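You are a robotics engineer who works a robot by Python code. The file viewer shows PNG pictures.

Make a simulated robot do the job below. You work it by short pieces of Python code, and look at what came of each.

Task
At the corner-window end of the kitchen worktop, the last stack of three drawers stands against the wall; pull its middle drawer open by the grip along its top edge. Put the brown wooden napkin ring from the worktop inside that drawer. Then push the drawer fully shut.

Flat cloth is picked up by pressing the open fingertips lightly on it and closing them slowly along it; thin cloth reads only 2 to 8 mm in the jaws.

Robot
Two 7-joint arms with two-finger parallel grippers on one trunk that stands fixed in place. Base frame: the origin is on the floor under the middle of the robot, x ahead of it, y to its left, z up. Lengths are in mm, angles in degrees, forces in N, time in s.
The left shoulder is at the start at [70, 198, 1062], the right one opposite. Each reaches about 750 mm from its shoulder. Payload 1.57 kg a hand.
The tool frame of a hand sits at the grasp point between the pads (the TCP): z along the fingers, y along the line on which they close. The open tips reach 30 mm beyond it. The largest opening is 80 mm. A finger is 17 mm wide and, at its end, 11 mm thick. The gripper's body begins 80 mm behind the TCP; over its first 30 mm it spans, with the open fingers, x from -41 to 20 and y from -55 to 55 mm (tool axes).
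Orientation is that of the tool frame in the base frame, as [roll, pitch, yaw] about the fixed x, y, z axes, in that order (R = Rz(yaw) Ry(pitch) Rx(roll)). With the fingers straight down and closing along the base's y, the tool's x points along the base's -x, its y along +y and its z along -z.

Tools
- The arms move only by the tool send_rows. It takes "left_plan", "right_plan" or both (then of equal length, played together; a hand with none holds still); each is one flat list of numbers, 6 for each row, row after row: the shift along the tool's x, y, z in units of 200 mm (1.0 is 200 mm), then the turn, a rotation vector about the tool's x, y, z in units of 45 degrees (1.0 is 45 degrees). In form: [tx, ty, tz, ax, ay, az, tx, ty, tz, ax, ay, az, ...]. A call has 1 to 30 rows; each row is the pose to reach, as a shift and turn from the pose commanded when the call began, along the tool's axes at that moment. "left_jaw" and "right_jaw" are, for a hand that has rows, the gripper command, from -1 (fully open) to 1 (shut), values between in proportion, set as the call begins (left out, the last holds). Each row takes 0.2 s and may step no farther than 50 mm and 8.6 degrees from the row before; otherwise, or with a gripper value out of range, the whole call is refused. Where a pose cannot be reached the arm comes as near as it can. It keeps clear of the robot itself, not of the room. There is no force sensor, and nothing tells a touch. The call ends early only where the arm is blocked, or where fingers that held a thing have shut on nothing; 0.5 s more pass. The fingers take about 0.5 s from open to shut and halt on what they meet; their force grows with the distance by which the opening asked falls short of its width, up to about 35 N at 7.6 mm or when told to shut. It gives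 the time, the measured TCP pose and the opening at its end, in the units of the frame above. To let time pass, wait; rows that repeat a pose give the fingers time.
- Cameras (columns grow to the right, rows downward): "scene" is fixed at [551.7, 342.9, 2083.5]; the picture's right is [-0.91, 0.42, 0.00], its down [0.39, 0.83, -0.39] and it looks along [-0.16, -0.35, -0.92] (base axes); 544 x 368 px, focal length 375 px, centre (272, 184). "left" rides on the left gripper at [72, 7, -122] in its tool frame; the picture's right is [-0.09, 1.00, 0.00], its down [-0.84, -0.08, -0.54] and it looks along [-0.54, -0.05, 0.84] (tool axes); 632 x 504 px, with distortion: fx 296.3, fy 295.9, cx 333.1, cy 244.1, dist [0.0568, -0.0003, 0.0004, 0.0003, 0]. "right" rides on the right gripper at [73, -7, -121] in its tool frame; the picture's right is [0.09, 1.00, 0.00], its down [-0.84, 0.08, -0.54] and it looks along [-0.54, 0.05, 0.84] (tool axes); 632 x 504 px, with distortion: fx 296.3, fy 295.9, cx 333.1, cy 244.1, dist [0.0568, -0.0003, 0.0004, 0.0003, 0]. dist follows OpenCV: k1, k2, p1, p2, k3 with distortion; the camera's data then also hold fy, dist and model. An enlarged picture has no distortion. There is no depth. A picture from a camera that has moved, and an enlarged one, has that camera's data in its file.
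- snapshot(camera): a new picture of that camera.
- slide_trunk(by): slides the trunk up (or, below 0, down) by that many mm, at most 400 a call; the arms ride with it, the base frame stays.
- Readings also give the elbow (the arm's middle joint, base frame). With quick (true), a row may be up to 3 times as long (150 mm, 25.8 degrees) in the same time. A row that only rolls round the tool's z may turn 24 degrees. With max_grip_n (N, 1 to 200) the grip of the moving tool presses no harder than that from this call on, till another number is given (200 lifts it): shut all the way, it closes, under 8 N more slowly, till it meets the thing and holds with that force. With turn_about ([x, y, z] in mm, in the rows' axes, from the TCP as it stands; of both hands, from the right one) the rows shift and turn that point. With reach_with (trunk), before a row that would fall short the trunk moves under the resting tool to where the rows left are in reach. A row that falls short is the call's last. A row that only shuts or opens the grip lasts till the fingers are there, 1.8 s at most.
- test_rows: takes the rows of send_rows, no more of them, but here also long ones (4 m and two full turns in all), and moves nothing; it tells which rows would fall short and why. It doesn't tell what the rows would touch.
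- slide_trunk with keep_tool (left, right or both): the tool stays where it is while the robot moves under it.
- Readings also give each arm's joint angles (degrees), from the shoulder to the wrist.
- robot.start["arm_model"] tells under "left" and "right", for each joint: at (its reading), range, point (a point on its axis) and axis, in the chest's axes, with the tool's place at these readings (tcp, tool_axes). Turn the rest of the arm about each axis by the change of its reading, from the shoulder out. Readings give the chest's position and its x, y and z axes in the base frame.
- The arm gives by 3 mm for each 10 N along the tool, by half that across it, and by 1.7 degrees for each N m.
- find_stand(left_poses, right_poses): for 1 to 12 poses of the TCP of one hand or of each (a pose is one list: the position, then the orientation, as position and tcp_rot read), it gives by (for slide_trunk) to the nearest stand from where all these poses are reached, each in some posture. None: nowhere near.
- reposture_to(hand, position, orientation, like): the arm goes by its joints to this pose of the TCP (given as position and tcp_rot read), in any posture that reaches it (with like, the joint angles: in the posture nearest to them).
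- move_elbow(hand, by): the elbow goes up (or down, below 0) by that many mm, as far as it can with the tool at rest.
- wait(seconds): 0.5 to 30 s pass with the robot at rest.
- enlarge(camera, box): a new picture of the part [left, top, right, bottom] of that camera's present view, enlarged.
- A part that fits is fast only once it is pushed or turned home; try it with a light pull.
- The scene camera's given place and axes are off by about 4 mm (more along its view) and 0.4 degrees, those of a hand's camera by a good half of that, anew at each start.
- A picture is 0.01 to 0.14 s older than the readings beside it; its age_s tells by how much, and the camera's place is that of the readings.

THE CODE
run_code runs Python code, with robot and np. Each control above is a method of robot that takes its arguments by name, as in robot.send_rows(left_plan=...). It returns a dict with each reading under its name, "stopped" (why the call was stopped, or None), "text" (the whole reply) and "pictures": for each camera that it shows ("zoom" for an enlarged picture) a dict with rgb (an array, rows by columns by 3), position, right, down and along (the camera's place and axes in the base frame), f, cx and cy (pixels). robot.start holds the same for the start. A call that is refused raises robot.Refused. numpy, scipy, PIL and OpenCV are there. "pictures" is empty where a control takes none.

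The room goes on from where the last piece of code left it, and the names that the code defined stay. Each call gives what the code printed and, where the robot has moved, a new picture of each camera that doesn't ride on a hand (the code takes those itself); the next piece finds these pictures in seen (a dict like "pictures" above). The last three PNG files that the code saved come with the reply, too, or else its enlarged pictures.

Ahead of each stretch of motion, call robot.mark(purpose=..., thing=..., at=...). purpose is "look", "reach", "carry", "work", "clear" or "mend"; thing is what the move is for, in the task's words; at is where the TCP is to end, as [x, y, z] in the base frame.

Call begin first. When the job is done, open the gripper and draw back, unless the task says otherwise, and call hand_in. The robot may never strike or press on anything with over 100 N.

Request:
begin()

```text
The code runs in /workdir/runs/start0.
t: 0.0
left_position: [421.8, 158.1, 1210.0]
left_tcp_rot: [-179.8, 0.3, -179.9]
left_gripper_width: 80.2
left_joint angles: [156.8, 17.3, -146.6, 49.8, -29.6, 115.1, -166.5]
left_elbow: [186.7, 257.8, 1275.9]
right_position: [433.9, -121.4, 1150.5]
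right_tcp_rot: [-180.0, -0.2, 180.0]
right_gripper_width: 79.7
right_joint angles: [136.6, 26.7, -107.7, 58.4, -56.5, 115.2, -147.2]
right_elbow: [237.5, -285.4, 1225.9]
trunk travel left (down, up): [-635.0, 305.0]
chest position: [3.8, -0.8, 1060.3]
chest axes: [[1.0, 0.0004, -0.0026], [-0.0004, 1.0, 0.0], [0.0026, 0.0, 1.0]]
at 0 s; pictures: scene
```

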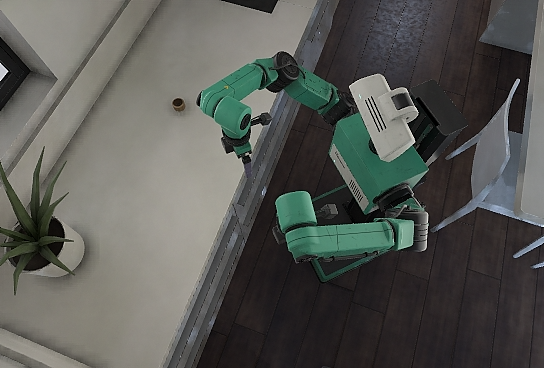

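```python
from PIL import Image
import json
print({k:v for k,v in robot.start.items() if k not in('pictures','text')})
def save(p,name,scale=1):
    im=Image.fromarray(p['rgb'])
    if scale!=1: im=im.resize((int(im.width*scale),int(im.height*scale)),Image.LANCZOS)
    im.save(name)
P={}
for c in ['scene','left','right']:
    r=robot.snapshot(camera=c); P[c]=r['pictures'][c]
    print(c,{k:v for k,v in P[c].items() if k!='rgb'})
    save(P[c],c+'.png',2)
```

```text
{'stopped': None, 't': 0.0, 'left_position': [421.8, 158.1, 1210.0], 'left_tcp_rot': [-179.8, 0.3, -179.9], 'left_gripper_width': 80.2, 'left_joint angles': [156.8, 17.3, -146.6, 49.8, -29.6, 115.1, -166.5], 'left_elbow': [186.7, 257.8, 1275.9], 'right_position': [433.9, -121.4, 1150.5], 'right_tcp_rot': [-180.0, -0.2, 180.0], 'right_gripper_width': 79.7, 'right_joint angles': [136.6, 26.7, -107.7, 58.4, -56.5, 115.2, -147.2], 'right_elbow': [237.5, -285.4, 1225.9], 'trunk travel left (down, up)': [-635.0, 305.0], 'chest position': [3.8, -0.8, 1060.3], 'chest axes': [[1.0, 0.0004, -0.0026], [-0.0004, 1.0, 0.0], [0.0026, 0.0, 1.0]], 'arm_model': {'left': {'at': [156.79, 17.31, -146.6, 49.8, -29.55, 115.12, -166.5], 'range': [[-66.0, 170.0], [-23.0, 147.0], [-147.0, 147.0], [2.0, 144.0], [-164.0, 164.0], [-115.0, 115.0], [-172.0, 172.0]], 'point': [[67.2, 133.5, 0.5], [67.2, 198.4, 0.5], [95.3, 220.7, 66.3], [183.8, 258.1, 215.0], [256.9, 254.7, 276.3], [413.6, 158.3, 360.1], [414.1, 158.2, 305.1]], 'axis': [[0.0, -1.0, 0.0], [-0.9201, 0.0, 0.3918], [-0.374, -0.2976, -0.8784], [0.4091, 0.797, -0.4443], [-0.8771, 0.2093, -0.4323], [0.2319, 0.9727, 0.0005], [-0.0085, 0.0015, 1.0]], 'slides': [False, False, False, False, False, False, False], 'tcp': [415.4, 158.0, 150.1], 'tool_axes': [[-1.0, -0.0017, -0.0085], [-0.0016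, 1.0, -0.0015], [0.0085, -0.0015, -1.0]]}, 'right': {'at': [136.6, 26.71, -107.7, 58.44, -56.5, 115.18, -147.17], 'range': [[-66.0, 170.0], [-23.0, 147.0], [-147.0, 147.0], [2.0, 144.0], [-164.0, 164.0], [-115.0, 115.0], [-172.0, 172.0]], 'point': [[67.2, -133.5, 0.5], [67.2, -198.4, 0.5], [113.1, -232.1, 49.2], [234.5, -287.0, 165.9], [310.8, -265.4, 218.9], [426.9, -122.1, 301.9], [427.1, -122.1, 246.9]], 'axis': [[0.0, -1.0, 0.0], [0.7283, 0.0, -0.6853], [0.6121, -0.4495, 0.6506], [-0.6002, 0.2716, 0.7524], [0.7591, 0.4898, 0.4287], [-0.5414, 0.8408, -0.0018], [0.0041, 0.0005, -1.0]], 'slides': [False, False, False, False, False, False, False], 'tcp': [427.7, -122.0, 92.0], 'tool_axes': [[-1.0, 0.0009, -0.0041], [0.0009, 1.0, 0.0005], [0.0041, 0.0005, -1.0]]}}}
scene {'position': array([ 551.7,  342.9, 2083.5]), 'right': array([-0.9056,  0.4242,  0.    ]), 'down': array([ 0.391 ,  0.8347, -0.3877]), 'along': array([-0.1645, -0.3511, -0.9218]), 'f': 374.6, 'cx': 272.0, 'cy': 184.0, 'age_s': 0.097}
left {'position': array([ 347.2,  165. , 1328.7]), 'right': array([ 9.120e-02,  9.958e-01, -7.000e-04]), 'down': array([ 0.8355, -0.0761,  0.5441]), 'along': array([ 0.5418, -0.0502, -0.839 ]), 'f': 296.3, 'cx': 333.1, 'cy': 244.1, 'fy': 295.9, 'dist': array([ 0.0568, -0.0003,  0.0004,  0.0003,  0.    ]), 'model': 'radial', 'age_s': 0.118}
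right {'position': array([ 361.6, -127.2, 1274.2]), 'right': array([-0.0913,  0.9958,  0.    ]), 'down': array([0.8372, 0.0768, 0.5414]), 'along': array([ 0.5391,  0.0495, -0.8407]), 'f': 296.3, 'cx': 333.1, 'cy': 244.1, 'fy': 295.9, 'dist': array([ 0.0568, -0.0003,  0.0004,  0.0003,  0.    ]), 'model': 'radial', 'age_s': 0.118}
at 0 s; pictures: scene.png, left.png, right.png
```

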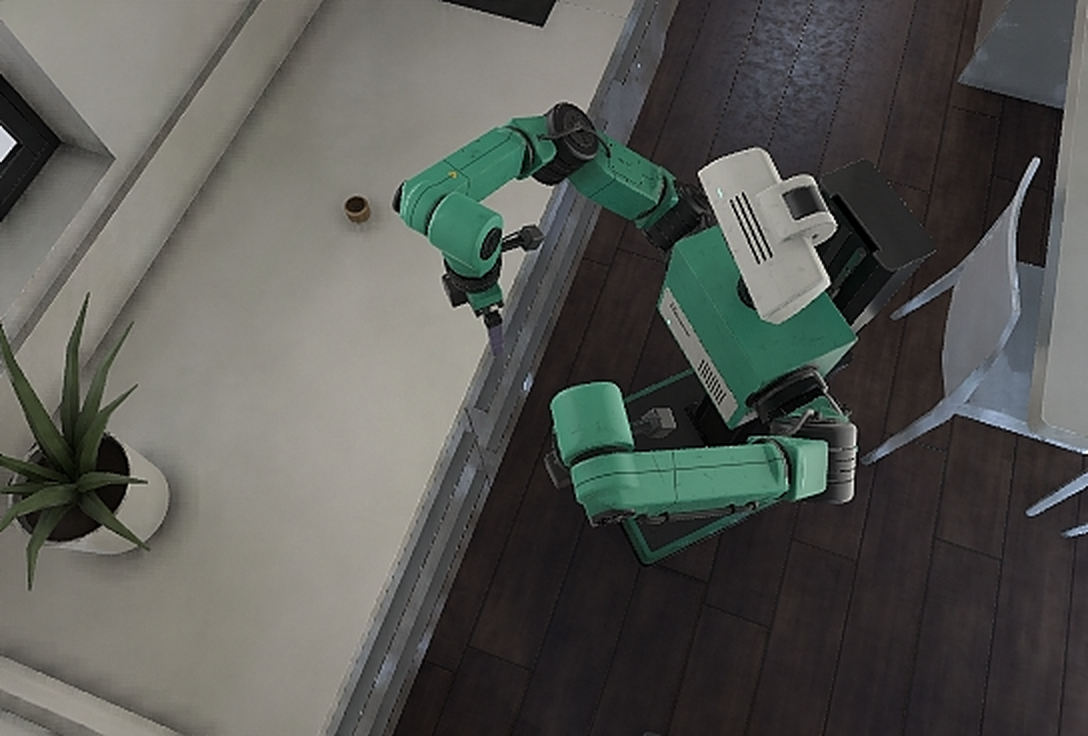

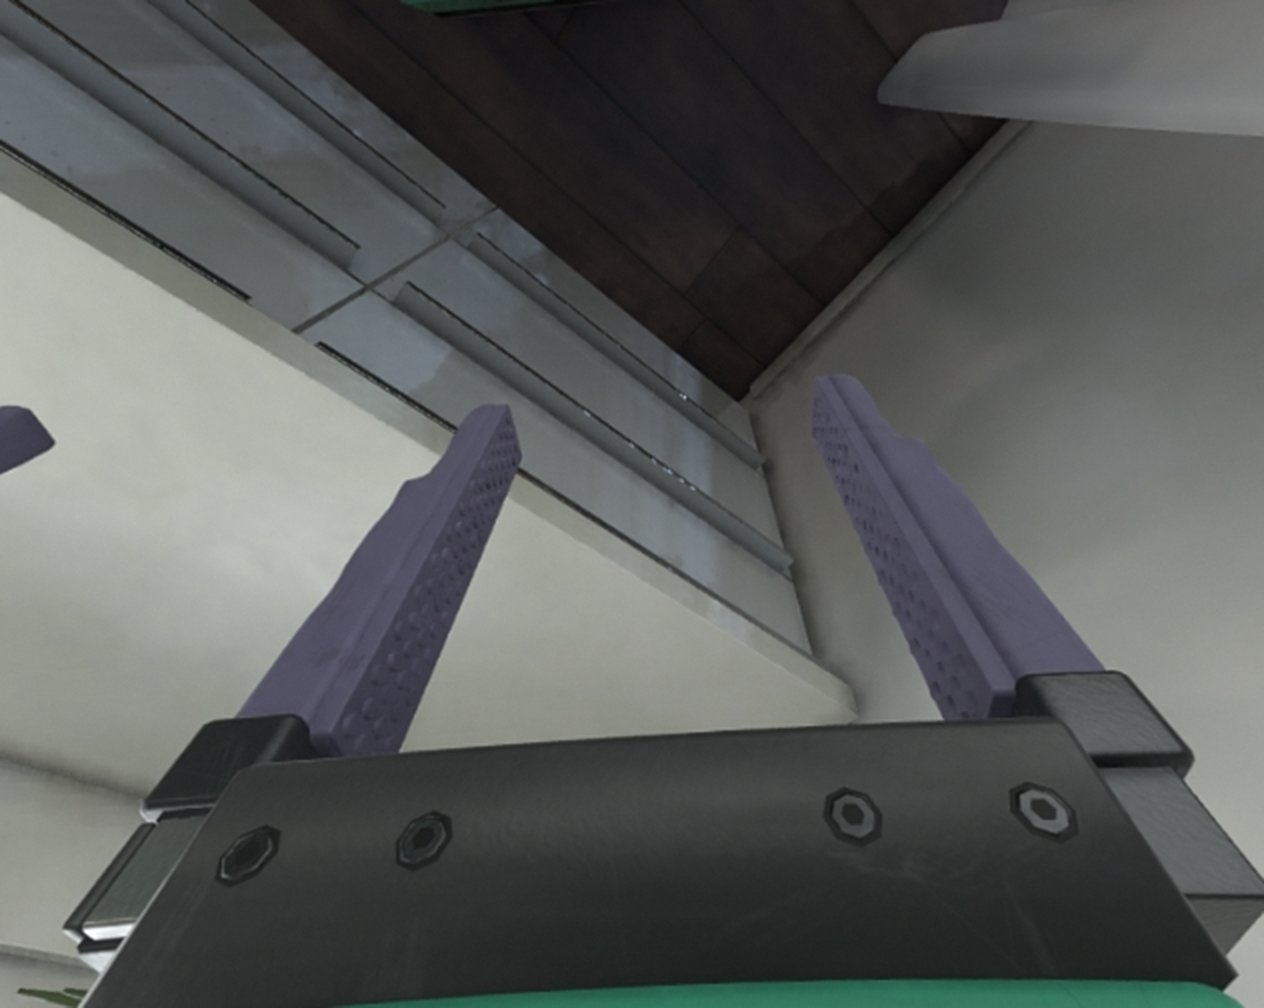

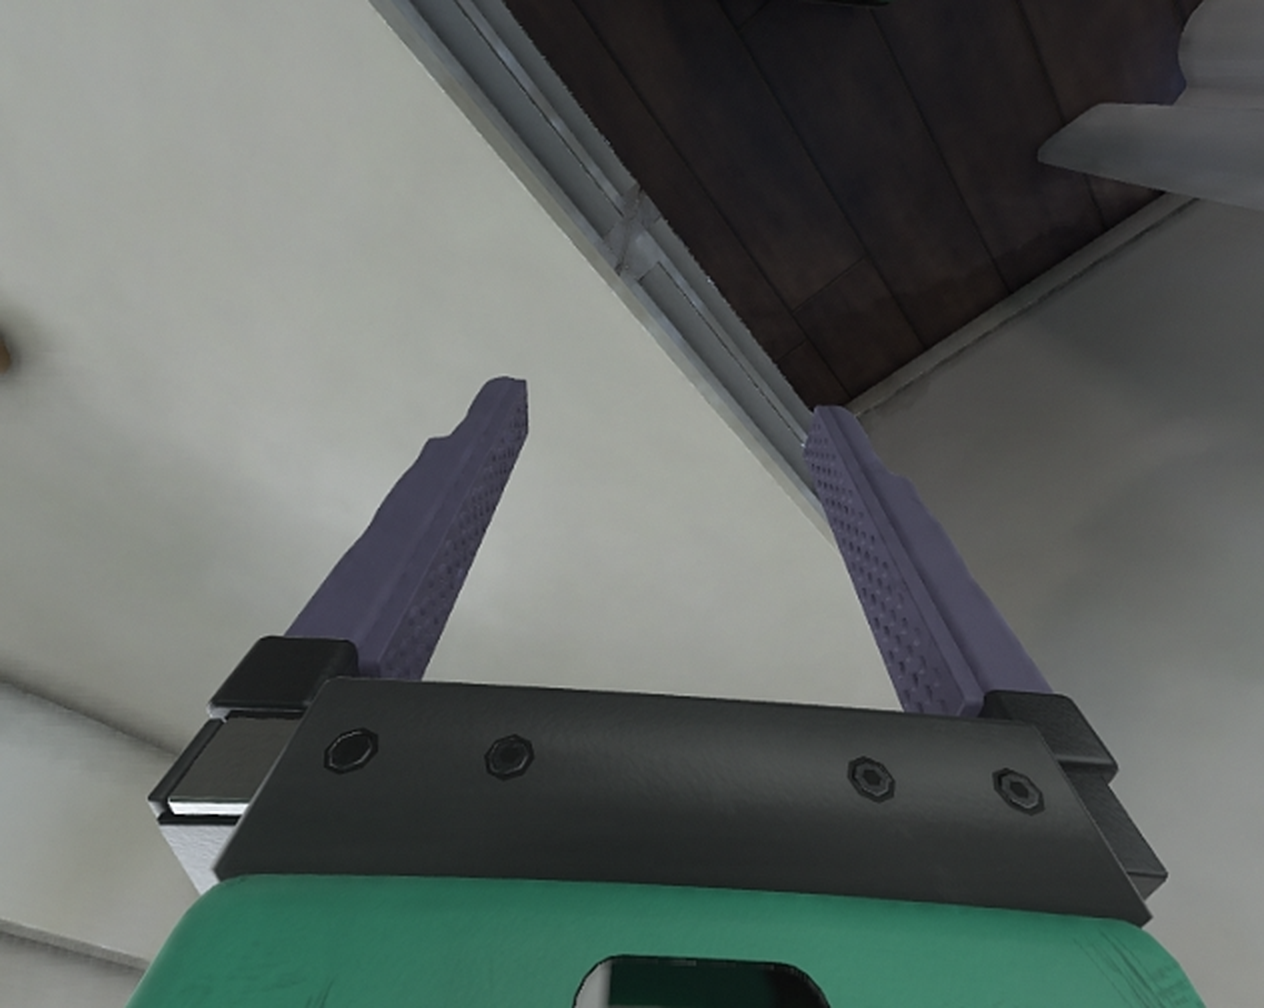

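```python
import cv2
from scipy.spatial.transform import Rotation as Rot
def ray(p,u,v):
    if 'dist' in p and p.get('dist') is not None:
        K=np.array([[p['f'],0,p['cx']],[0,p.get('fy',p['f']),p['cy']],[0,0,1]])
        x,y=cv2.undistortPoints(np.array([[[u,v]]],float),K,np.array(p['dist'],float))[0,0]
    else:
        x=(u-p['cx'])/p['f'];y=(v-p['cy'])/p.get('fy',p['f'])
    d=p['along']+x*p['right']+y*p['down']
    return np.array(p['position'],float),d/np.linalg.norm(d)
def proj(p,X):
    X=np.atleast_2d(np.array(X,float))-p['position']
    c=np.stack([X@p['right'],X@p['down'],X@p['along']],1)
    K=np.array([[p['f'],0,p['cx']],[0,p.get('fy',p['f']),p['cy']],[0,0,1]])
    d=np.array(p['dist'],float) if p.get('dist') is not None else np.zeros(5)
    return cv2.projectPoints(c,np.zeros(3),np.zeros(3),K,d)[0][:,0]
def tri(*rays):
    A=np.zeros((3,3));b=np.zeros(3)
    for o,d in rays:
        M=np.eye(3)-np.outer(d,d);A+=M;b+=M@o
    X=np.linalg.solve(A,b)
    return X,[round(float(np.linalg.norm(np.cross(X-o,d))),1) for o,d in rays]
def onz(r,z):
    o,d=r;return o+d*(z-o[2])/d[2]
def zoom(c,box,name,gain=1):
    p=robot.enlarge(camera=c,box=box)['pictures']['zoom']
    Image.fromarray(np.clip(p['rgb'].astype(float)*gain,0,255).astype(np.uint8)).save(name)
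    print(name,p['rgb'].shape,{k:v for k,v in p.items() if k in('f','cx','cy','dist')})
    return p
Z1=zoom('left',[130,80,290,210],'z1.png',1.6)
Z2=zoom('right',[270,60,390,180],'z2.png',1.6)
Z3=zoom('scene',[205,170,285,250],'z3.png',1.6)
```

```text
z1.png (504, 632, 3) {'f': 1165.5, 'cx': 788.8, 'cy': 635.3}
z2.png (504, 632, 3) {'f': 1279.6, 'cx': 329.4, 'cy': 780.0}
z3.png (368, 544, 3) {'f': 1723.2, 'cx': 396.2, 'cy': 64.4}
at 0 s; pictures: z1.png, z2.png, z3.png
```

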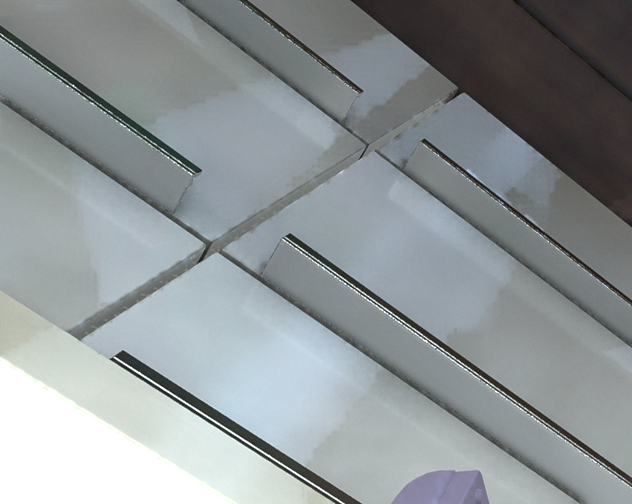

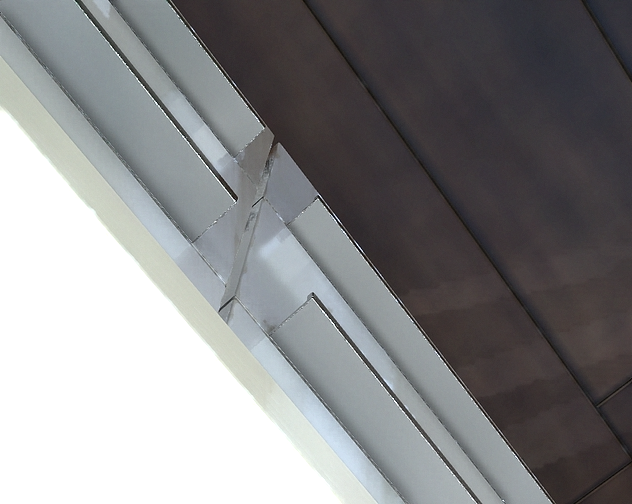

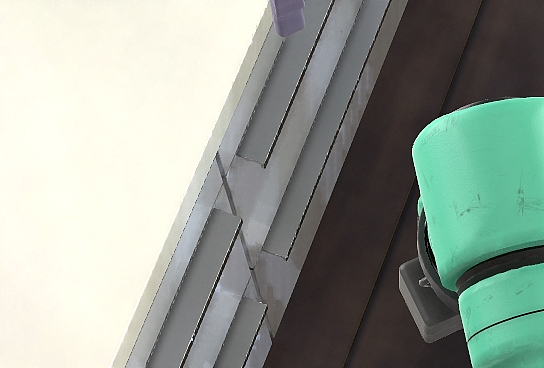

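```python
np.set_printoptions(precision=1,suppress=True)
for n,a,b,c in [('mid outer',(287,235),(313,294),(241,219)),('mid inner',(262,277),(272,333),(213,208)),('bot outer',(423,139),(319,197),(267,304)),('nb mid outer',(200,172),(237,201),(265,166)),('nb mid inner',(172,213),(193,242),(236,155)),('nb bot outer',(361,91),(267,129),(287,259))]:
    print(n,tri(ray(Z1,*a),ray(Z2,*b),ray(Z3,*c)),tri(ray(Z1,*a),ray(Z2,*b)))
Z4=zoom('left',[185,125,235,165],'z1.png',1.8)
Z5=zoom('left',[350,200,450,360],'z2.png',1.8)
Z6=zoom('scene',[158,88,200,122],'z3.png',1.3)
```

```text
mid outer (array([ 484.1, -120.8,  680.9]), [0.8, 4.1, 3.6]) (array([ 486.3, -122.9,  677.1]), [2.1, 2.1])
mid inner (array([ 501.9, -137.5,  689.2]), [0.7, 3.1, 3.7]) (array([ 503.8, -139.8,  686.1]), [0.9, 0.9])
bot outer (array([ 483.3, -119.2,  406.4]), [0.6, 5.5, 5.4]) (array([ 486.5, -122. ,  398.8]), [2.6, 2.6])
nb mid outer (array([ 448. , -155.5,  682.9]), [0.6, 5.3, 4.7]) (array([ 451. , -158.7,  676.2]), [2.5, 2.5])
nb mid inner (array([ 465.7, -173.3,  689.9]), [1.1, 4.3, 4.1]) (array([ 467.7, -176.1,  686.2]), [2.2, 2.2])
nb bot outer (array([ 447.2, -153.4,  410.1]), [1.3, 6.4, 6.4]) (array([ 450.3, -157. ,  403.4]), [3.1, 3.1])
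z1.png (504, 632, 3) {'f': 3769.2, 'cx': 1857.4, 'cy': 1495.6}
z2.png (504, 632, 3) {'f': 939.0, 'cx': 106.0, 'cy': 139.7}
z3.png (368, 544, 3) {'f': 4054.7, 'cx': 1278.6, 'cy': 1039.1}
at 0 s; pictures: z1.png, z2.png, z3.png
```

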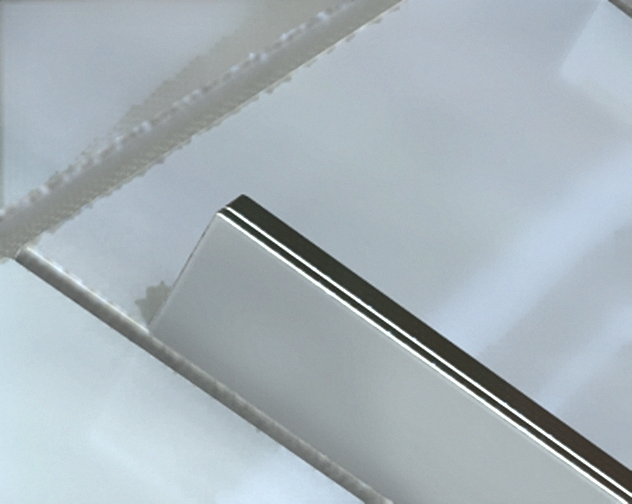

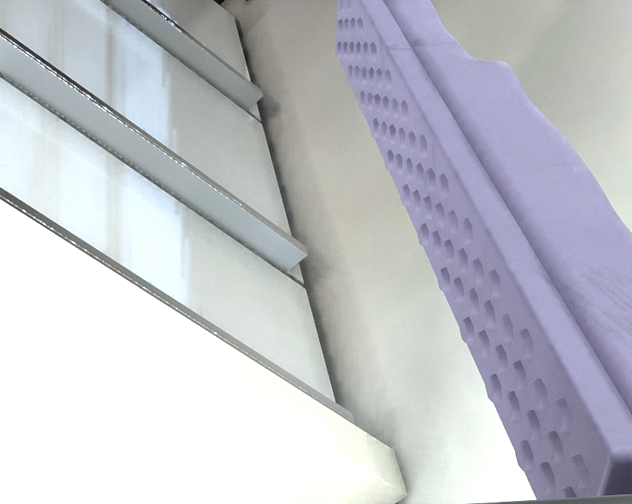

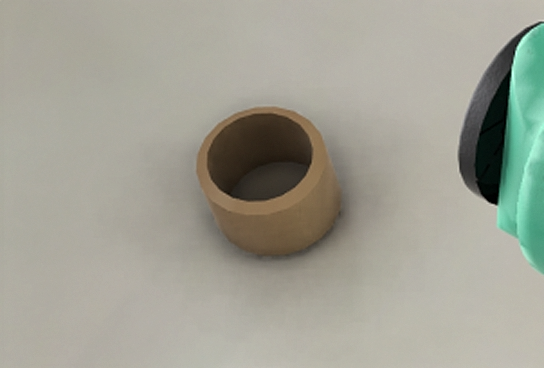

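```python
L=P['left'];R_=P['right'];S=P['scene']
# far end of middle grip
for z in (680,686):
    a=onz(ray(Z4,222,208),z);b=onz(ray(Z5,306,254),z)
    print(z,a,b,np.degrees(np.arctan2(*(b-a)[[1,0]])),np.linalg.norm(b-a))
Z7=zoom('right',[0,140,60,220],'z1.png',1.2)
Z8=zoom('left',[0,40,200,200],'z2.png',1.0)
Z9=zoom('scene',[140,240,260,368],'z3.png',1.3)
```

```text
680 [ 484.5 -123.9  680. ] [903.6 293.1 680. ] 44.85449747733763 591.2122850886445
686 [ 483.2 -121.2  686. ] [898.4 291.9 686. ] 44.854497477337645 585.7440043571324
z1.png (504, 632, 3) {'f': 1951.5, 'cx': 2084.5, 'cy': 654.8}
z2.png (504, 632, 3) {'f': 958.7, 'cx': 1024.0, 'cy': 639.0}
z3.png (368, 544, 3) {'f': 1077.0, 'cx': 479.0, 'cy': -161.0}
at 0 s; pictures: z1.png, z2.png, z3.png
```

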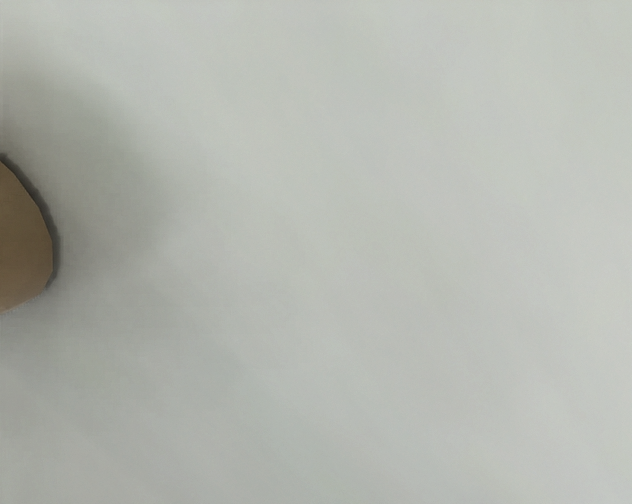

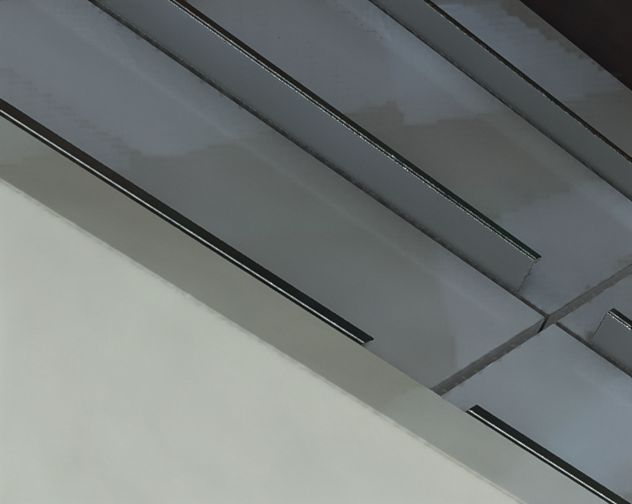

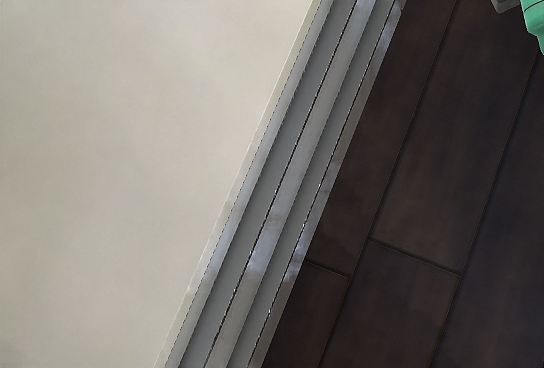

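```python
th=np.radians(44.9)
U=np.array([np.cos(th),np.sin(th),0]);N=np.array([-np.sin(th),np.cos(th),0]);ZZ=np.array([0,0,1.])
def toC(X): X=np.array(X,float);return np.array([X@U,X@N,X[2]])
def frC(s,n,z): return s*U+n*N+z*ZZ
def sec(*rays):
    A=[];b=[]
    for o,d in rays:
        o2=toC(o)[1:];d2=toC(d)[1:];d2/=np.linalg.norm(d2);m=np.array([-d2[1],d2[0]]);A.append(m);b.append(m@o2)
    x=np.linalg.lstsq(np.array(A),np.array(b),rcond=None)[0]
    return x,np.array(A)@x-b
def onn(r,n):
    o,d=r;return o+d*(n-o@N)/(d@N)
print('cams',toC(L['position']),toC(R_['position']),toC(S['position']))
print('top edge',sec(ray(Z8,0,178),ray(Z8,533,504),ray(Z2,0,104),ray(Z2,338,504)))
print('top edge+scene',sec(ray(Z8,0,178),ray(Z8,533,504),ray(Z2,0,104),ray(Z2,338,504),ray(Z3,112,368),ray(Z3,268,0)))
print('low edge',sec(ray(Z8,0,116),ray(Z8,615,504),ray(Z2,0,52),ray(Z2,378,504)))
print('mid outer',toC([485,-122,679]),'inner',toC([503,-139,687]), 'far',toC([903.6,293.1,680]))
for n in (-428,-430,-432):
  print(n,'top grip',toC(onn(ray(Z8,467,410),n)),toC(onn(ray(Z8,475,404),n)),'mid lip',toC(onn(ray(Z4,221,210),n)),toC(onn(ray(Z4,243,194),n)))
print('front corner', tri(ray(Z1,213,254),ray(Z2,234,299)), toC(tri(ray(Z1,218,252),ray(Z2,234,299))[0]))
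print('front corner low', toC(tri(ray(Z1,373,150),ray(Z2,263,198),ray(Z3,250,270))[0]))
print('front corner bottom', toC(tri(ray(Z1,463,93),ray(Z2,279,142))[0]))
for z in (880,900,910,920,930):
    print(z,onz(ray(Z6,276,203),z),onz(ray(Z7,52,245),z))
```

```text
cams [ 362.4 -128.2 1328.7] [ 166.3 -345.3 1274.2] [ 632.8 -146.5 2083.5]
top edge (array([-430.6,  908. ]), array([ 0.8, -0.8, -0.6,  0.7]))
top edge+scene (array([-425. ,  915.7]), array([ 0.8, -0.8,  3. ,  4.3, -4.7, -2.6]))
low edge (array([-429.1,  872.2]), array([ 1.1, -1.1, -0.4,  0.4]))
mid outer [ 257.4 -428.8  679. ] inner [ 258.2 -453.5  687. ] far [ 846.9 -430.2  680. ]
-428 top grip [ 255.9 -428.   872.6] [ 255.8 -428.   864.2] mid lip [ 256.5 -428.   684.6] [ 256.4 -428.   674.3]
-430 top grip [ 255.2 -430.   869.6] [ 255.1 -430.   861.1] mid lip [ 255.8 -430.   680.3] [ 255.7 -430.   669.9]
-432 top grip [ 254.5 -432.   866.5] [ 254.4 -432.   858. ] mid lip [ 255.1 -432.   676. ] [ 255.  -432.   665.5]
front corner (array([ 487.8, -156.8,  696.5]), [1.7, 1.7]) [ 235.4 -456.4  690. ]
front corner low [ 235.3 -451.2  421.5]
front corner bottom [ 236.  -455.4  133.1]
880 [ 521.4 -555.   880. ] [ 550.9 -541.8  880. ]
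900 [ 521.9 -540.1  900. ] [ 541.3 -520.8  900. ]
910 [ 522.1 -532.7  910. ] [ 536.5 -510.2  910. ]
920 [ 522.4 -525.2  920. ] [ 531.7 -499.7  920. ]
930 [ 522.7 -517.7  930. ] [ 526.9 -489.2  930. ]
at 0 s; pictures: none, as the robot has not moved
```

```python
print('white thing',tri(ray(L,440,47),ray(R_,519,78)), toC(tri(ray(L,440,47),ray(R_,519,78))[0]))
print('wall',toC(onz(ray(L,450,115),0)),toC(onz(ray(R_,500,148),0)), toC(onz(ray(L,429,359),910)))
for z in (50,150,250): print('base corner',onz(ray(S,323,282),z),toC(onz(ray(S,323,282),z)))
# ring
for zt in (908,912,916):
  for h in (30,35,40):
    c=onz(ray(Z6,260,160),zt+h); e1=onz(ray(Z6,196,168),zt+h); e2=onz(ray(Z6,324,152),zt+h)
    print(zt,h,c,np.linalg.norm(e1-e2),proj(Z6,[c[0],c[1],zt]))
AM=robot.start['arm_model']
def fk(hand,q,chest=np.array([3.8,-0.8,1060.3])):
    m=AM[hand];Rm=np.eye(3);t=np.zeros(3);pts=[]
    for i in range(7):
        p=np.array(m['point'][i]);a=np.array(m['axis'][i]);a=a/np.linalg.norm(a)
        pts.append(Rm@p+t)
        Ri=Rot.from_rotvec(a*np.radians(q[i]-m['at'][i])).as_matrix()
        t=t+Rm@(p-Ri@p);Rm=Rm@Ri
    return Rm@np.array(m['tcp'])+t+chest, Rm@np.array(m['tool_axes']).T, np.array(pts)+chest
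for h in('left','right'):
    p,Rm,pts=fk(h,AM[h]['at']);print(p,np.linalg.norm(pts[3]-pts[1]),np.linalg.norm(pts[5]-pts[3]),np.linalg.norm(p-pts[5]))
    print(fk(h,[0]*7))
r=robot.test_rows(right_plan=[-0.44,-2.0,1.0,0,0,0]);print(r)
```

```text
white thing (array([389.6, 546.2,  22.4]), [5.8, 5.8]) [661.5 111.9  22.4]
wall [876.6   3.    0. ] [874.2 -32.4   0. ] [ 892.6 -433.3  910. ]
base corner [183.  193.9  50. ] [266.5   8.1  50. ]
base corner [201.2 201.2 150. ] [284.5   0.5 150. ]
base corner [219.3 208.5 250. ] [302.5  -7.1 250. ]
908 30 [ 521.9 -530.3  938. ] 43.02428511863341 [[280.3 211.3]]
908 35 [ 522.1 -526.5  943. ] 42.836488151725426 [[283.7 219.9]]
908 40 [ 522.2 -522.7  948. ] 42.64869118481733 [[287.1 228.6]]
912 30 [ 522.  -527.3  942. ] 42.87404754510699 [[280.4 211.5]]
912 35 [ 522.2 -523.5  947. ] 42.6862505781989 [[283.8 220.1]]
912 40 [ 522.3 -519.7  952. ] 42.49845361129086 [[287.2 228.8]]
916 30 [ 522.1 -524.3  946. ] 42.7238099715805 [[280.5 211.7]]
916 35 [ 522.3 -520.4  951. ] 42.53601300467252 [[283.9 220.4]]
916 40 [ 522.4 -516.6  956. ] 42.34821603776445 [[287.3 229. ]]
[ 419.2  157.2 1210.4] 251.33622898420356 289.52044832792046 210.00792842176244
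(array([ 72.7, 255.1, 315.8]), array([[-1., -0.,  0.],
       [-0.,  1.,  0.],
       [-0.,  0., -1.]]), array([[  71. ,  132.7, 1060.8],
       [  71. ,  197.6, 1060.8],
       [  71.1,  197.6,  985.9],
       [  99.3,  197.7,  811.1],
       [  71.8,  197.7,  719.7],
       [  72.3,  255.1,  525.8],
       [  72.4,  255.1,  470.8]]))
[ 431.5 -122.8 1152.3] 251.38896157150583 287.5861088439425 209.90154835064925
(array([  72.9, -256.6,  315.9]), array([[-1., -0.,  0.],
       [-0.,  1.,  0.],
       [-0.,  0., -1.]]), array([[  71. , -134.3, 1060.8],
       [  71. , -199.2, 1060.8],
       [  71.1, -199.2,  985.9],
       [  99.4, -199.3,  811. ],
       [  71.8, -199.2,  719.7],
       [  72.3, -256.7,  525.8],
       [  72.5, -256.6,  470.8]]))
{'stopped': None, 'text': 'right hand would fall short: row 1 (row 1: joint 6, 7 at its end (1 is at the shoulder); short by 229.0 mm and 0.0 degrees; no clear posture reaches the last pose from here; it does with the tool turned by [-11.0, -11.0, 0.0] degrees about the base axes; with reach_with the robot looks for a place from which the rows are in reach)', 'right hand would fall short': 'row 1 (row 1: joint 6, 7 at its end (1 is at the shoulder); short by 229.0 mm and 0.0 degrees; no clear posture reaches the last pose from here; it does with the tool turned by [-11.0, -11.0, 0.0] degrees about the base axes; with reach_with the robot looks for a place from which the rows are in reach)', 'pictures': {}}
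at 0 s; pictures: scene
```

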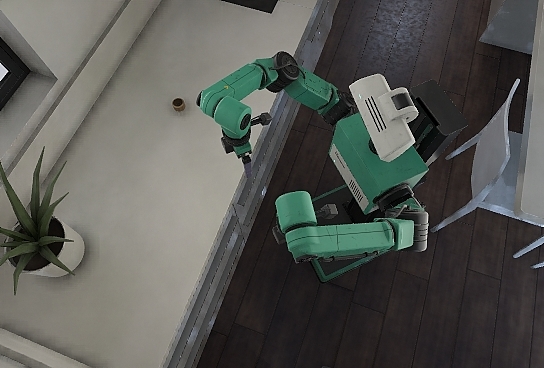

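```python
print(proj(S,[390,546,0]),onz(ray(S,434,231),0),onz(ray(S,447,158),0))
Za=zoom('left',[400,0,632,185],'z1.png',1.6)
Zb=zoom('right',[450,0,632,145],'z2.png',1.6)
Zc=zoom('scene',[300,150,544,368],'z3.png',1.8)
```

```text
[[318.4 366.5]] [-537.   207.8    0. ] [-879.5 -148.     0. ]
z1.png (504, 632, 3) {'f': 833.5, 'cx': -173.3, 'cy': 662.5}
z2.png (504, 632, 3) {'f': 1064.0, 'cx': -392.6, 'cy': 841.8}
z3.png (368, 544, 3) {'f': 632.4, 'cx': 84.8, 'cy': 57.4}
at 0 s; pictures: z1.png, z2.png, z3.png
```

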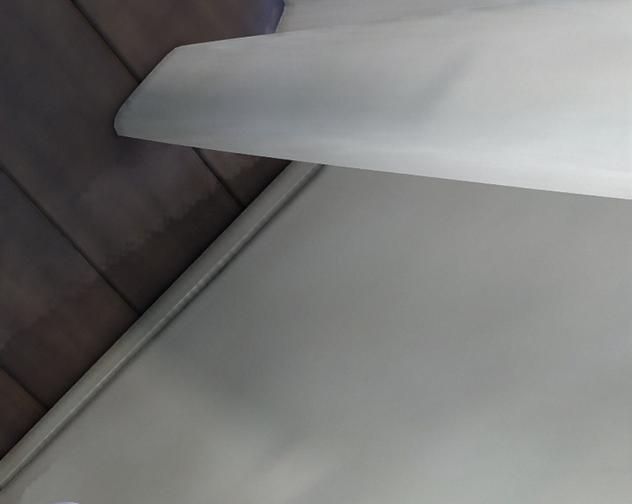

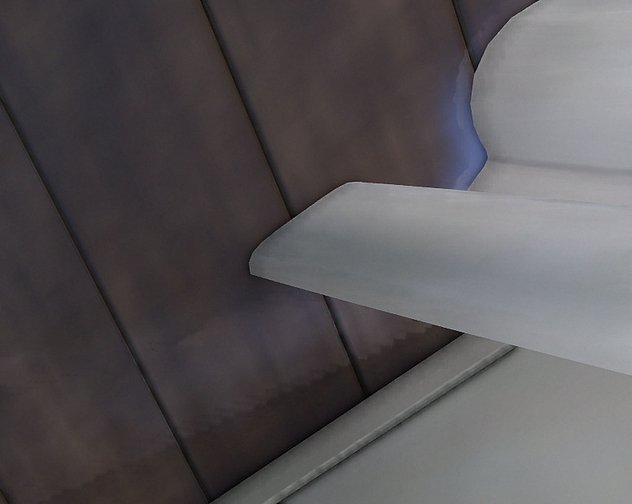

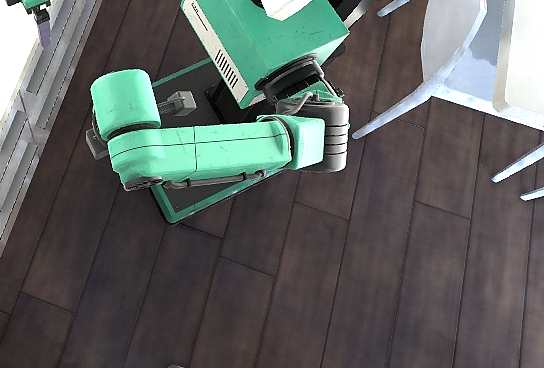

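```python
for uv in [(249,268),(353,182),(467,190),(487,160),(473,75),(537,0)]: print(toC(onz(ray(Zb,*uv),22)))
from scipy.optimize import least_squares
def chest(dz): return np.array([3.8,-0.8,1060.3+dz])
def ik(hand,p,Rm,q0,dz=0,w=0.02):
    lo,hi=np.array(AM[hand]['range']).T
    q0=np.clip(q0,lo+.01,hi-.01)
    def f(q):
        pp,RR,_=fk(hand,q,chest(dz))
        return np.r_[pp-p,200*Rot.from_matrix(RR@Rm.T).as_rotvec(),w*(q-q0)]
    s=least_squares(f,q0,bounds=(lo,hi),max_nfev=60)
    return s.x,np.linalg.norm(s.fun[:6])
def Rdown(az,tilt,flip=False):
    # fingers down, leaning outward toward azimuth az; camera on near side unless flip
    R0=np.array([[-1,0,0],[0,1,0],[0,0,-1.]])
    Rm=Rot.from_euler('z',az,degrees=True).as_matrix()@Rot.from_euler('y',-tilt,degrees=True).as_matrix()@R0
    return Rm@Rot.from_euler('z',180,degrees=True).as_matrix() if flip else Rm
def explore(hand,p,Rm,dz,n=14):
    rng=np.random.default_rng(0);lo,hi=np.array(AM[hand]['range']).T;out=[]
    for k in range(n):
        q0=np.array(AM[hand]['at']) if k==0 else rng.uniform(lo*.7,hi*.7)
        q,e=ik(hand,p,Rm,q0,dz)
        if e<1.5:
            pts=fk(hand,q,chest(dz))[2];print('  ',k,q.round(0),'elbow snz',toC(pts[3]).round(0),'wrist',toC(pts[5]).round(0),'margin',np.minimum(q-lo,hi-q).min().round(0))
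ring=np.array([522,-530,925.])
for flip in(False,True):
    print('pick',flip);explore('right',ring+[0,0,10],Rdown(-35,25,flip),0,8)
    print('place',flip);explore('right',frC(420,-300,490),Rdown(45,25,flip),-200,8)
```

```text
[666.7 105.8  22. ]
[658.8 215.3  22. ]
[738.8 301.   22. ]
[724.8 323.9  22. ]
[644.1 333.7  22. ]
[622.6 396.3  22. ]
pick False
   0 [ 124.   70. -125.   57.  -87.   70. -160.] elbow snz [-182. -421. 1108.] wrist [ -20. -657. 1125.] margin 12.0
   2 [ 114.    2.  115.   58. -116.  -59.  -20.] elbow snz [  49. -379. 1152.] wrist [ -20. -657. 1125.] margin 25.0
   3 [ 92.   0.  77.  57. -76. -79. -22.] elbow snz [  66. -387. 1077.] wrist [ -20. -657. 1125.] margin 23.0
   5 [  61.   20.   22.   67.  -12. -103.   -1.] elbow snz [  -7. -410.  970.] wrist [ -20. -657. 1125.] margin 12.0
   6 [ 79.   4.  55.  59. -53. -90. -17.] elbow snz [  54. -395. 1031.] wrist [ -20. -657. 1125.] margin 25.0
   7 [  72.   70.  -46.   58. -118.   85. -163.] elbow snz [-175. -428. 1047.] wrist [ -20. -657. 1125.] margin 9.0
place False
   0 [  83.    5. -118.   58.  -86.   37. -169.] elbow snz [  87. -364.  816.] wrist [ 331. -300.  680.] margin 3.0
   2 [  31.   -7.  -27.   67. -164.   74.  162.] elbow snz [  43. -266.  662.] wrist [ 331. -300.  680.] margin 0.0
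   4 [  38.    0.  -40.   65. -152.   70.  170.] elbow snz [  42. -299.  676.] wrist [ 331. -300.  680.] margin 2.0
   5 [  31.   -7.  -27.   67. -164.   74.  162.] elbow snz [  43. -267.  662.] wrist [ 331. -300.  680.] margin 0.0
   6 [  31.   -7.  -27.   67. -164.   74.  162.] elbow snz [  43. -266.  662.] wrist [ 331. -300.  680.] margin 0.0
   7 [  65.   10.  -87.   59. -114.   52. -172.] elbow snz [  62. -363.  758.] wrist [ 331. -300.  680.] margin 0.0
pick True
   1 [ 136.   66. -147.   57.  -76.   65.   19.] elbow snz [-177. -417. 1129.] wrist [ -20. -657. 1125.] margin 0.0
   2 [  51.   44.   15.   66. -164.  102.   -0.] elbow snz [-110. -426.  973.] wrist [ -20. -657. 1125.] margin 0.0
   3 [  55.   29.   11.   71.    4. -105. -172.] elbow snz [ -43. -416.  960.] wrist [ -20. -656. 1125.] margin 0.0
   4 [-40. 117.  25.  57. -71.  63.  18.] elbow snz [-175. -415. 1138.] wrist [ -20. -657. 1125.] margin 26.0
   5 [  57.   62.  -17.   60. -134.   93.   12.] elbow snz [-159. -429. 1016.] wrist [ -20. -657. 1125.] margin 22.0
   6 [-43. 115.  31.  57. -75.  64.  19.] elbow snz [-177. -416. 1132.] wrist [ -20. -657. 1125.] margin 23.0
   7 [-33. 131.  -6.  61. -41.  50.  11.] elbow snz [-147. -404. 1182.] wrist [ -20. -657. 1125.] margin 16.0
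place True
   0 [  94.   -4. -144.   61.  -54.   23.    4.] elbow snz [ 109. -344.  858.] wrist [ 331. -300.  680.] margin 3.0
   2 [  31.   -7.  -27.   67. -164.   74.  -18.] elbow snz [  43. -266.  662.] wrist [ 331. -300.  680.] margin 0.0
   3 [  32.   -3.  -53.   76.   21.  -74. -172.] elbow snz [  39. -271.  661.] wrist [ 331. -300.  680.] margin 0.0
   4 [ 22. -23. -28.  70.  -3. -76. 168.] elbow snz [  62. -189.  661.] wrist [ 331. -300.  680.] margin 0.0
   5 [  46.    5.  -54.   63. -140.   66.   -3.] elbow snz [  44. -328.  698.] wrist [ 331. -300.  680.] margin 24.0
   6 [  34.   -3.  -34.   66. -158.   72.  -14.] elbow snz [  42. -285.  668.] wrist [ 331. -300.  680.] margin 6.0
   7 [  49.    7.  -60.   62. -136.   63.   -1.] elbow snz [  47. -337.  708.] wrist [ 331. -300.  680.] margin 28.0
at 0 s; pictures: none, as the robot has not moved
```

```python
def Rgrip(opt,yaw=0,pitch=0):
    z=-N*np.cos(np.radians(yaw))+U*np.sin(np.radians(yaw))
    y=ZZ*(1 if opt=='A' else -1)
    x=np.cross(y,z);Rm=np.stack([x,y,z],1)
    ax=np.cross(ZZ,z)
    return Rot.from_rotvec(ax*np.radians(pitch)).as_matrix()@Rm
for opt in 'AB':
    for n in (-420,-120):
        print(opt,n);explore('left',frC(490,n,680),Rgrip(opt),-120,10)
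```

```text
A -420
   1 [ 32.  18. -44.  54. -18.  29. -40.] elbow snz [335.  27. 746.] wrist [ 490. -210.  680.] margin 41.0
   2 [  38.  -23.   54.   47. -126.   66.  -27.] elbow snz [248. -77. 762.] wrist [ 490. -210.  680.] margin 0.0
   3 [  26.  -10.   12.   72.   71.  -53. -172.] elbow snz [257. -33. 732.] wrist [ 490. -210.  680.] margin 0.0
   4 [ 28.   3. -11.  46. -63.  42. -25.] elbow snz [295.  -6. 734.] wrist [ 490. -210.  680.] margin 26.0
   5 [ 29.  -6.   8.  45. -84.  49. -22.] elbow snz [277. -26. 736.] wrist [ 490. -210.  680.] margin 17.0
   6 [ 28.  -1.  -3.  46. -73.  45. -23.] elbow snz [287. -14. 734.] wrist [ 490. -210.  680.] margin 22.0
   7 [ 31.  14. -37.  51. -29.  32. -35.] elbow snz [325.  20. 741.] wrist [ 490. -210.  680.] margin 37.0
A -120
   1 [-25.  35.   8.  90. -38.  55. -24.] elbow snz [249. 236. 745.] wrist [490.  90. 680.] margin 41.0
   2 [  23.  -18.   78.   87. -123.  115.  -15.] elbow snz [225. -17. 716.] wrist [490.  90. 680.] margin 0.0
   3 [  16.  -18.   63.  110.   72. -111. -168.] elbow snz [209.  -3. 708.] wrist [490.  90. 680.] margin 4.0
   4 [-18.  20.  21.  87. -59.  67. -14.] elbow snz [222. 190. 712.] wrist [490.  90. 680.] margin 43.0
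   5 [-13.  11.  29.  86. -71.  75. -10.] elbow snz [211. 156. 699.] wrist [490.  90. 680.] margin 34.0
   6 [-25.  34.   9.  90. -39.  56. -24.] elbow snz [248. 234. 743.] wrist [490.  90. 680.] margin 41.0
   7 [ -3.  85. -53. 107.  45.  51. -80.] elbow snz [375. 255. 897.] wrist [490.  90. 680.] margin 37.0
B -420
   0 [  83.   18. -146.   45.  -89.  -52.  -60.] elbow snz [403. -33. 888.] wrist [ 490. -210.  680.] margin 1.0
   1 [  66.   33. -107.   73.   81.   33.   87.] elbow snz [413.  26. 844.] wrist [ 490. -210.  680.] margin 40.0
   3 [ 86. -14. 143.  53. -23. -76. -45.] elbow snz [ 330. -115.  903.] wrist [ 490. -210.  680.] margin 4.0
   4 [ 29.  11. -28.  49. -41.  35. 150.] elbow snz [315.  12. 737.] wrist [ 490. -210.  680.] margin 22.0
   8 [  66.   30.  -96.   49. -138.  -35.  -52.] elbow snz [409.  12. 846.] wrist [ 490. -210.  680.] margin 26.0
   9 [  76.   25. -123.   46. -111.  -44.  -58.] elbow snz [409. -11. 870.] wrist [ 490. -210.  680.] margin 24.0
B -120
   1 [-32.  59.  -7.  99.   3.  45. 129.] elbow snz [306. 273. 815.] wrist [490.  90. 680.] margin 34.0
   3 [  95.   18.  147.   87.  -59. -114.  -68.] elbow snz [419. -12. 939.] wrist [490.  90. 680.] margin 0.0
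   4 [-29.  44.   2.  93. -23.  49. 146.] elbow snz [270. 256. 771.] wrist [490.  90. 680.] margin 26.0
   8 [  52.   85.  -96.   90. -143.  -55.  -57.] elbow snz [391. 237. 908.] wrist [490.  90. 680.] margin 21.0
   9 [  31.   85.  -73.   91. -146.  -53.  -55.] elbow snz [387. 242. 903.] wrist [490.  90. 680.] margin 18.0
at 0 s; pictures: none, as the robot has not moved
```

```python
from scipy.spatial.transform import Slerp
def RofE(e): return Rot.from_euler('xyz',e,degrees=True).as_matrix()
def EofR(Rm): return Rot.from_matrix(Rm).as_euler('xyz',degrees=True)
CMD={h:(np.array(robot.start[h+'_position']),RofE(robot.start[h+'_tcp_rot'])) for h in('left','right')}
def rows(hand,poses,base=None):
    p0,R0=base or CMD[hand];out=[]
    for p,Rm in poses:
        out+=list(R0.T@(p-p0)/200)+list(np.degrees(Rot.from_matrix(R0.T@Rm).as_rotvec())/45)
    return [float(x) for x in out]
def line(a,b,n):
    sl=Slerp([0,1],Rot.from_matrix([a[1],b[1]]))
    return [(a[0]+(b[0]-a[0])*t,sl(t).as_matrix()) for t in np.linspace(0,1,n+1)[1:]]
DZ=-110
pre=(frC(500,-350,682),Rgrip('A'))
qg,e=ik('left',*pre,np.array([25,20,-35,60,-30,35,-38.]),DZ);print(qg,e)
q0=np.array(AM['left']['at'])
for t in np.linspace(0,1,11):
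    p,Rm,pts=fk('left',q0+(qg-q0)*t,chest(DZ));print(round(t,1),toC(p),'z',toC(Rm[:,2]),'elbow',toC(pts[3]),'wrist',toC(pts[5]))
for opt in 'AB':
    tgt=(pre[0]-[0,0,DZ],Rgrip(opt))
    print(opt,np.degrees(Rot.from_matrix(CMD['left'][1].T@tgt[1]).magnitude()))
    print(robot.test_rows(left_plan=rows('left',line(CMD['left'],tgt,20)))['text'])
```

```text
[ 19.7  25.4 -32.9  65.2 -28.7  33.3 -32.6] 0.002945764285264045
0.0 [ 407.9 -184.6 1100.4] z [ 0. -0. -1.] elbow [ 314.5   49.8 1165.3] wrist [ 406.8 -183.1 1310.4]
0.1 [ 392.6 -249.9 1036.2] z [-0.1 -0.1 -1. ] elbow [ 345.9   17.6 1134. ] wrist [ 422.7 -239.1 1243.7]
0.2 [ 362.8 -302.   979.5] z [-0.3 -0.1 -0.9] elbow [ 371.7   -8.  1094. ] wrist [ 431.9 -278.9 1176.4]
0.3 [ 327.9 -342.5  936.8] z [-0.5 -0.2 -0.8] elbow [ 391.   -25.8 1047.4] wrist [ 438.1 -304.2 1111.4]
0.4 [ 298.8 -374.4  909.4] z [-0.7 -0.3 -0.7] elbow [403.  -35.  996.6] wrist [ 444.4 -316.7 1049.3]
0.5 [ 285.2 -400.2  893. ] z [-0.8 -0.4 -0.5] elbow [407.6 -35.4 944.1] wrist [ 452.9 -317.9  988.9]
0.6 [ 293.7 -420.3  878.8] z [-0.8 -0.5 -0.2] elbow [404.6 -26.9 892.4] wrist [ 464.  -307.9  928.7]
0.7 [ 325.6 -431.7  856.7] z [-0.7 -0.7 -0. ] elbow [394.3  -9.7 843.8] wrist [ 476.7 -286.3  867.1]
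0.8 [ 376.7 -428.8  817.9] z [-0.5 -0.8  0.1] elbow [377.3  15.4 800.9] wrist [ 488.8 -251.8  803.9]
0.9 [ 438.5 -404.   758.7] z [-0.3 -1.   0.1] elbow [354.5  47.4 765.8] wrist [ 497.4 -203.2  741. ]
1.0 [ 500. -350.  682.] z [-0. -1.  0.] elbow [327.1  84.9 740.4] wrist [ 499.9 -140.   682. ]
A 148.58811078618115
left hand would fall short: row 15, 16, 17, 18, 19, 20 (row 15: joint 5, 7 at its end (1 is at the shoulder); short by 8.0 mm and 2.0 degrees; another posture of the arm reaches the last pose; with reach_with the robot looks for a place from which the rows are in reach)
B 98.07047541354027
left hand would fall short: row 18, 19, 20 (row 18: joint 7 at its end (1 is at the shoulder); short by 7.0 mm and 2.0 degrees; another posture of the arm reaches the last pose; with reach_with the robot looks for a place from which the rows are in reach)
at 0 s; pictures: scene
```

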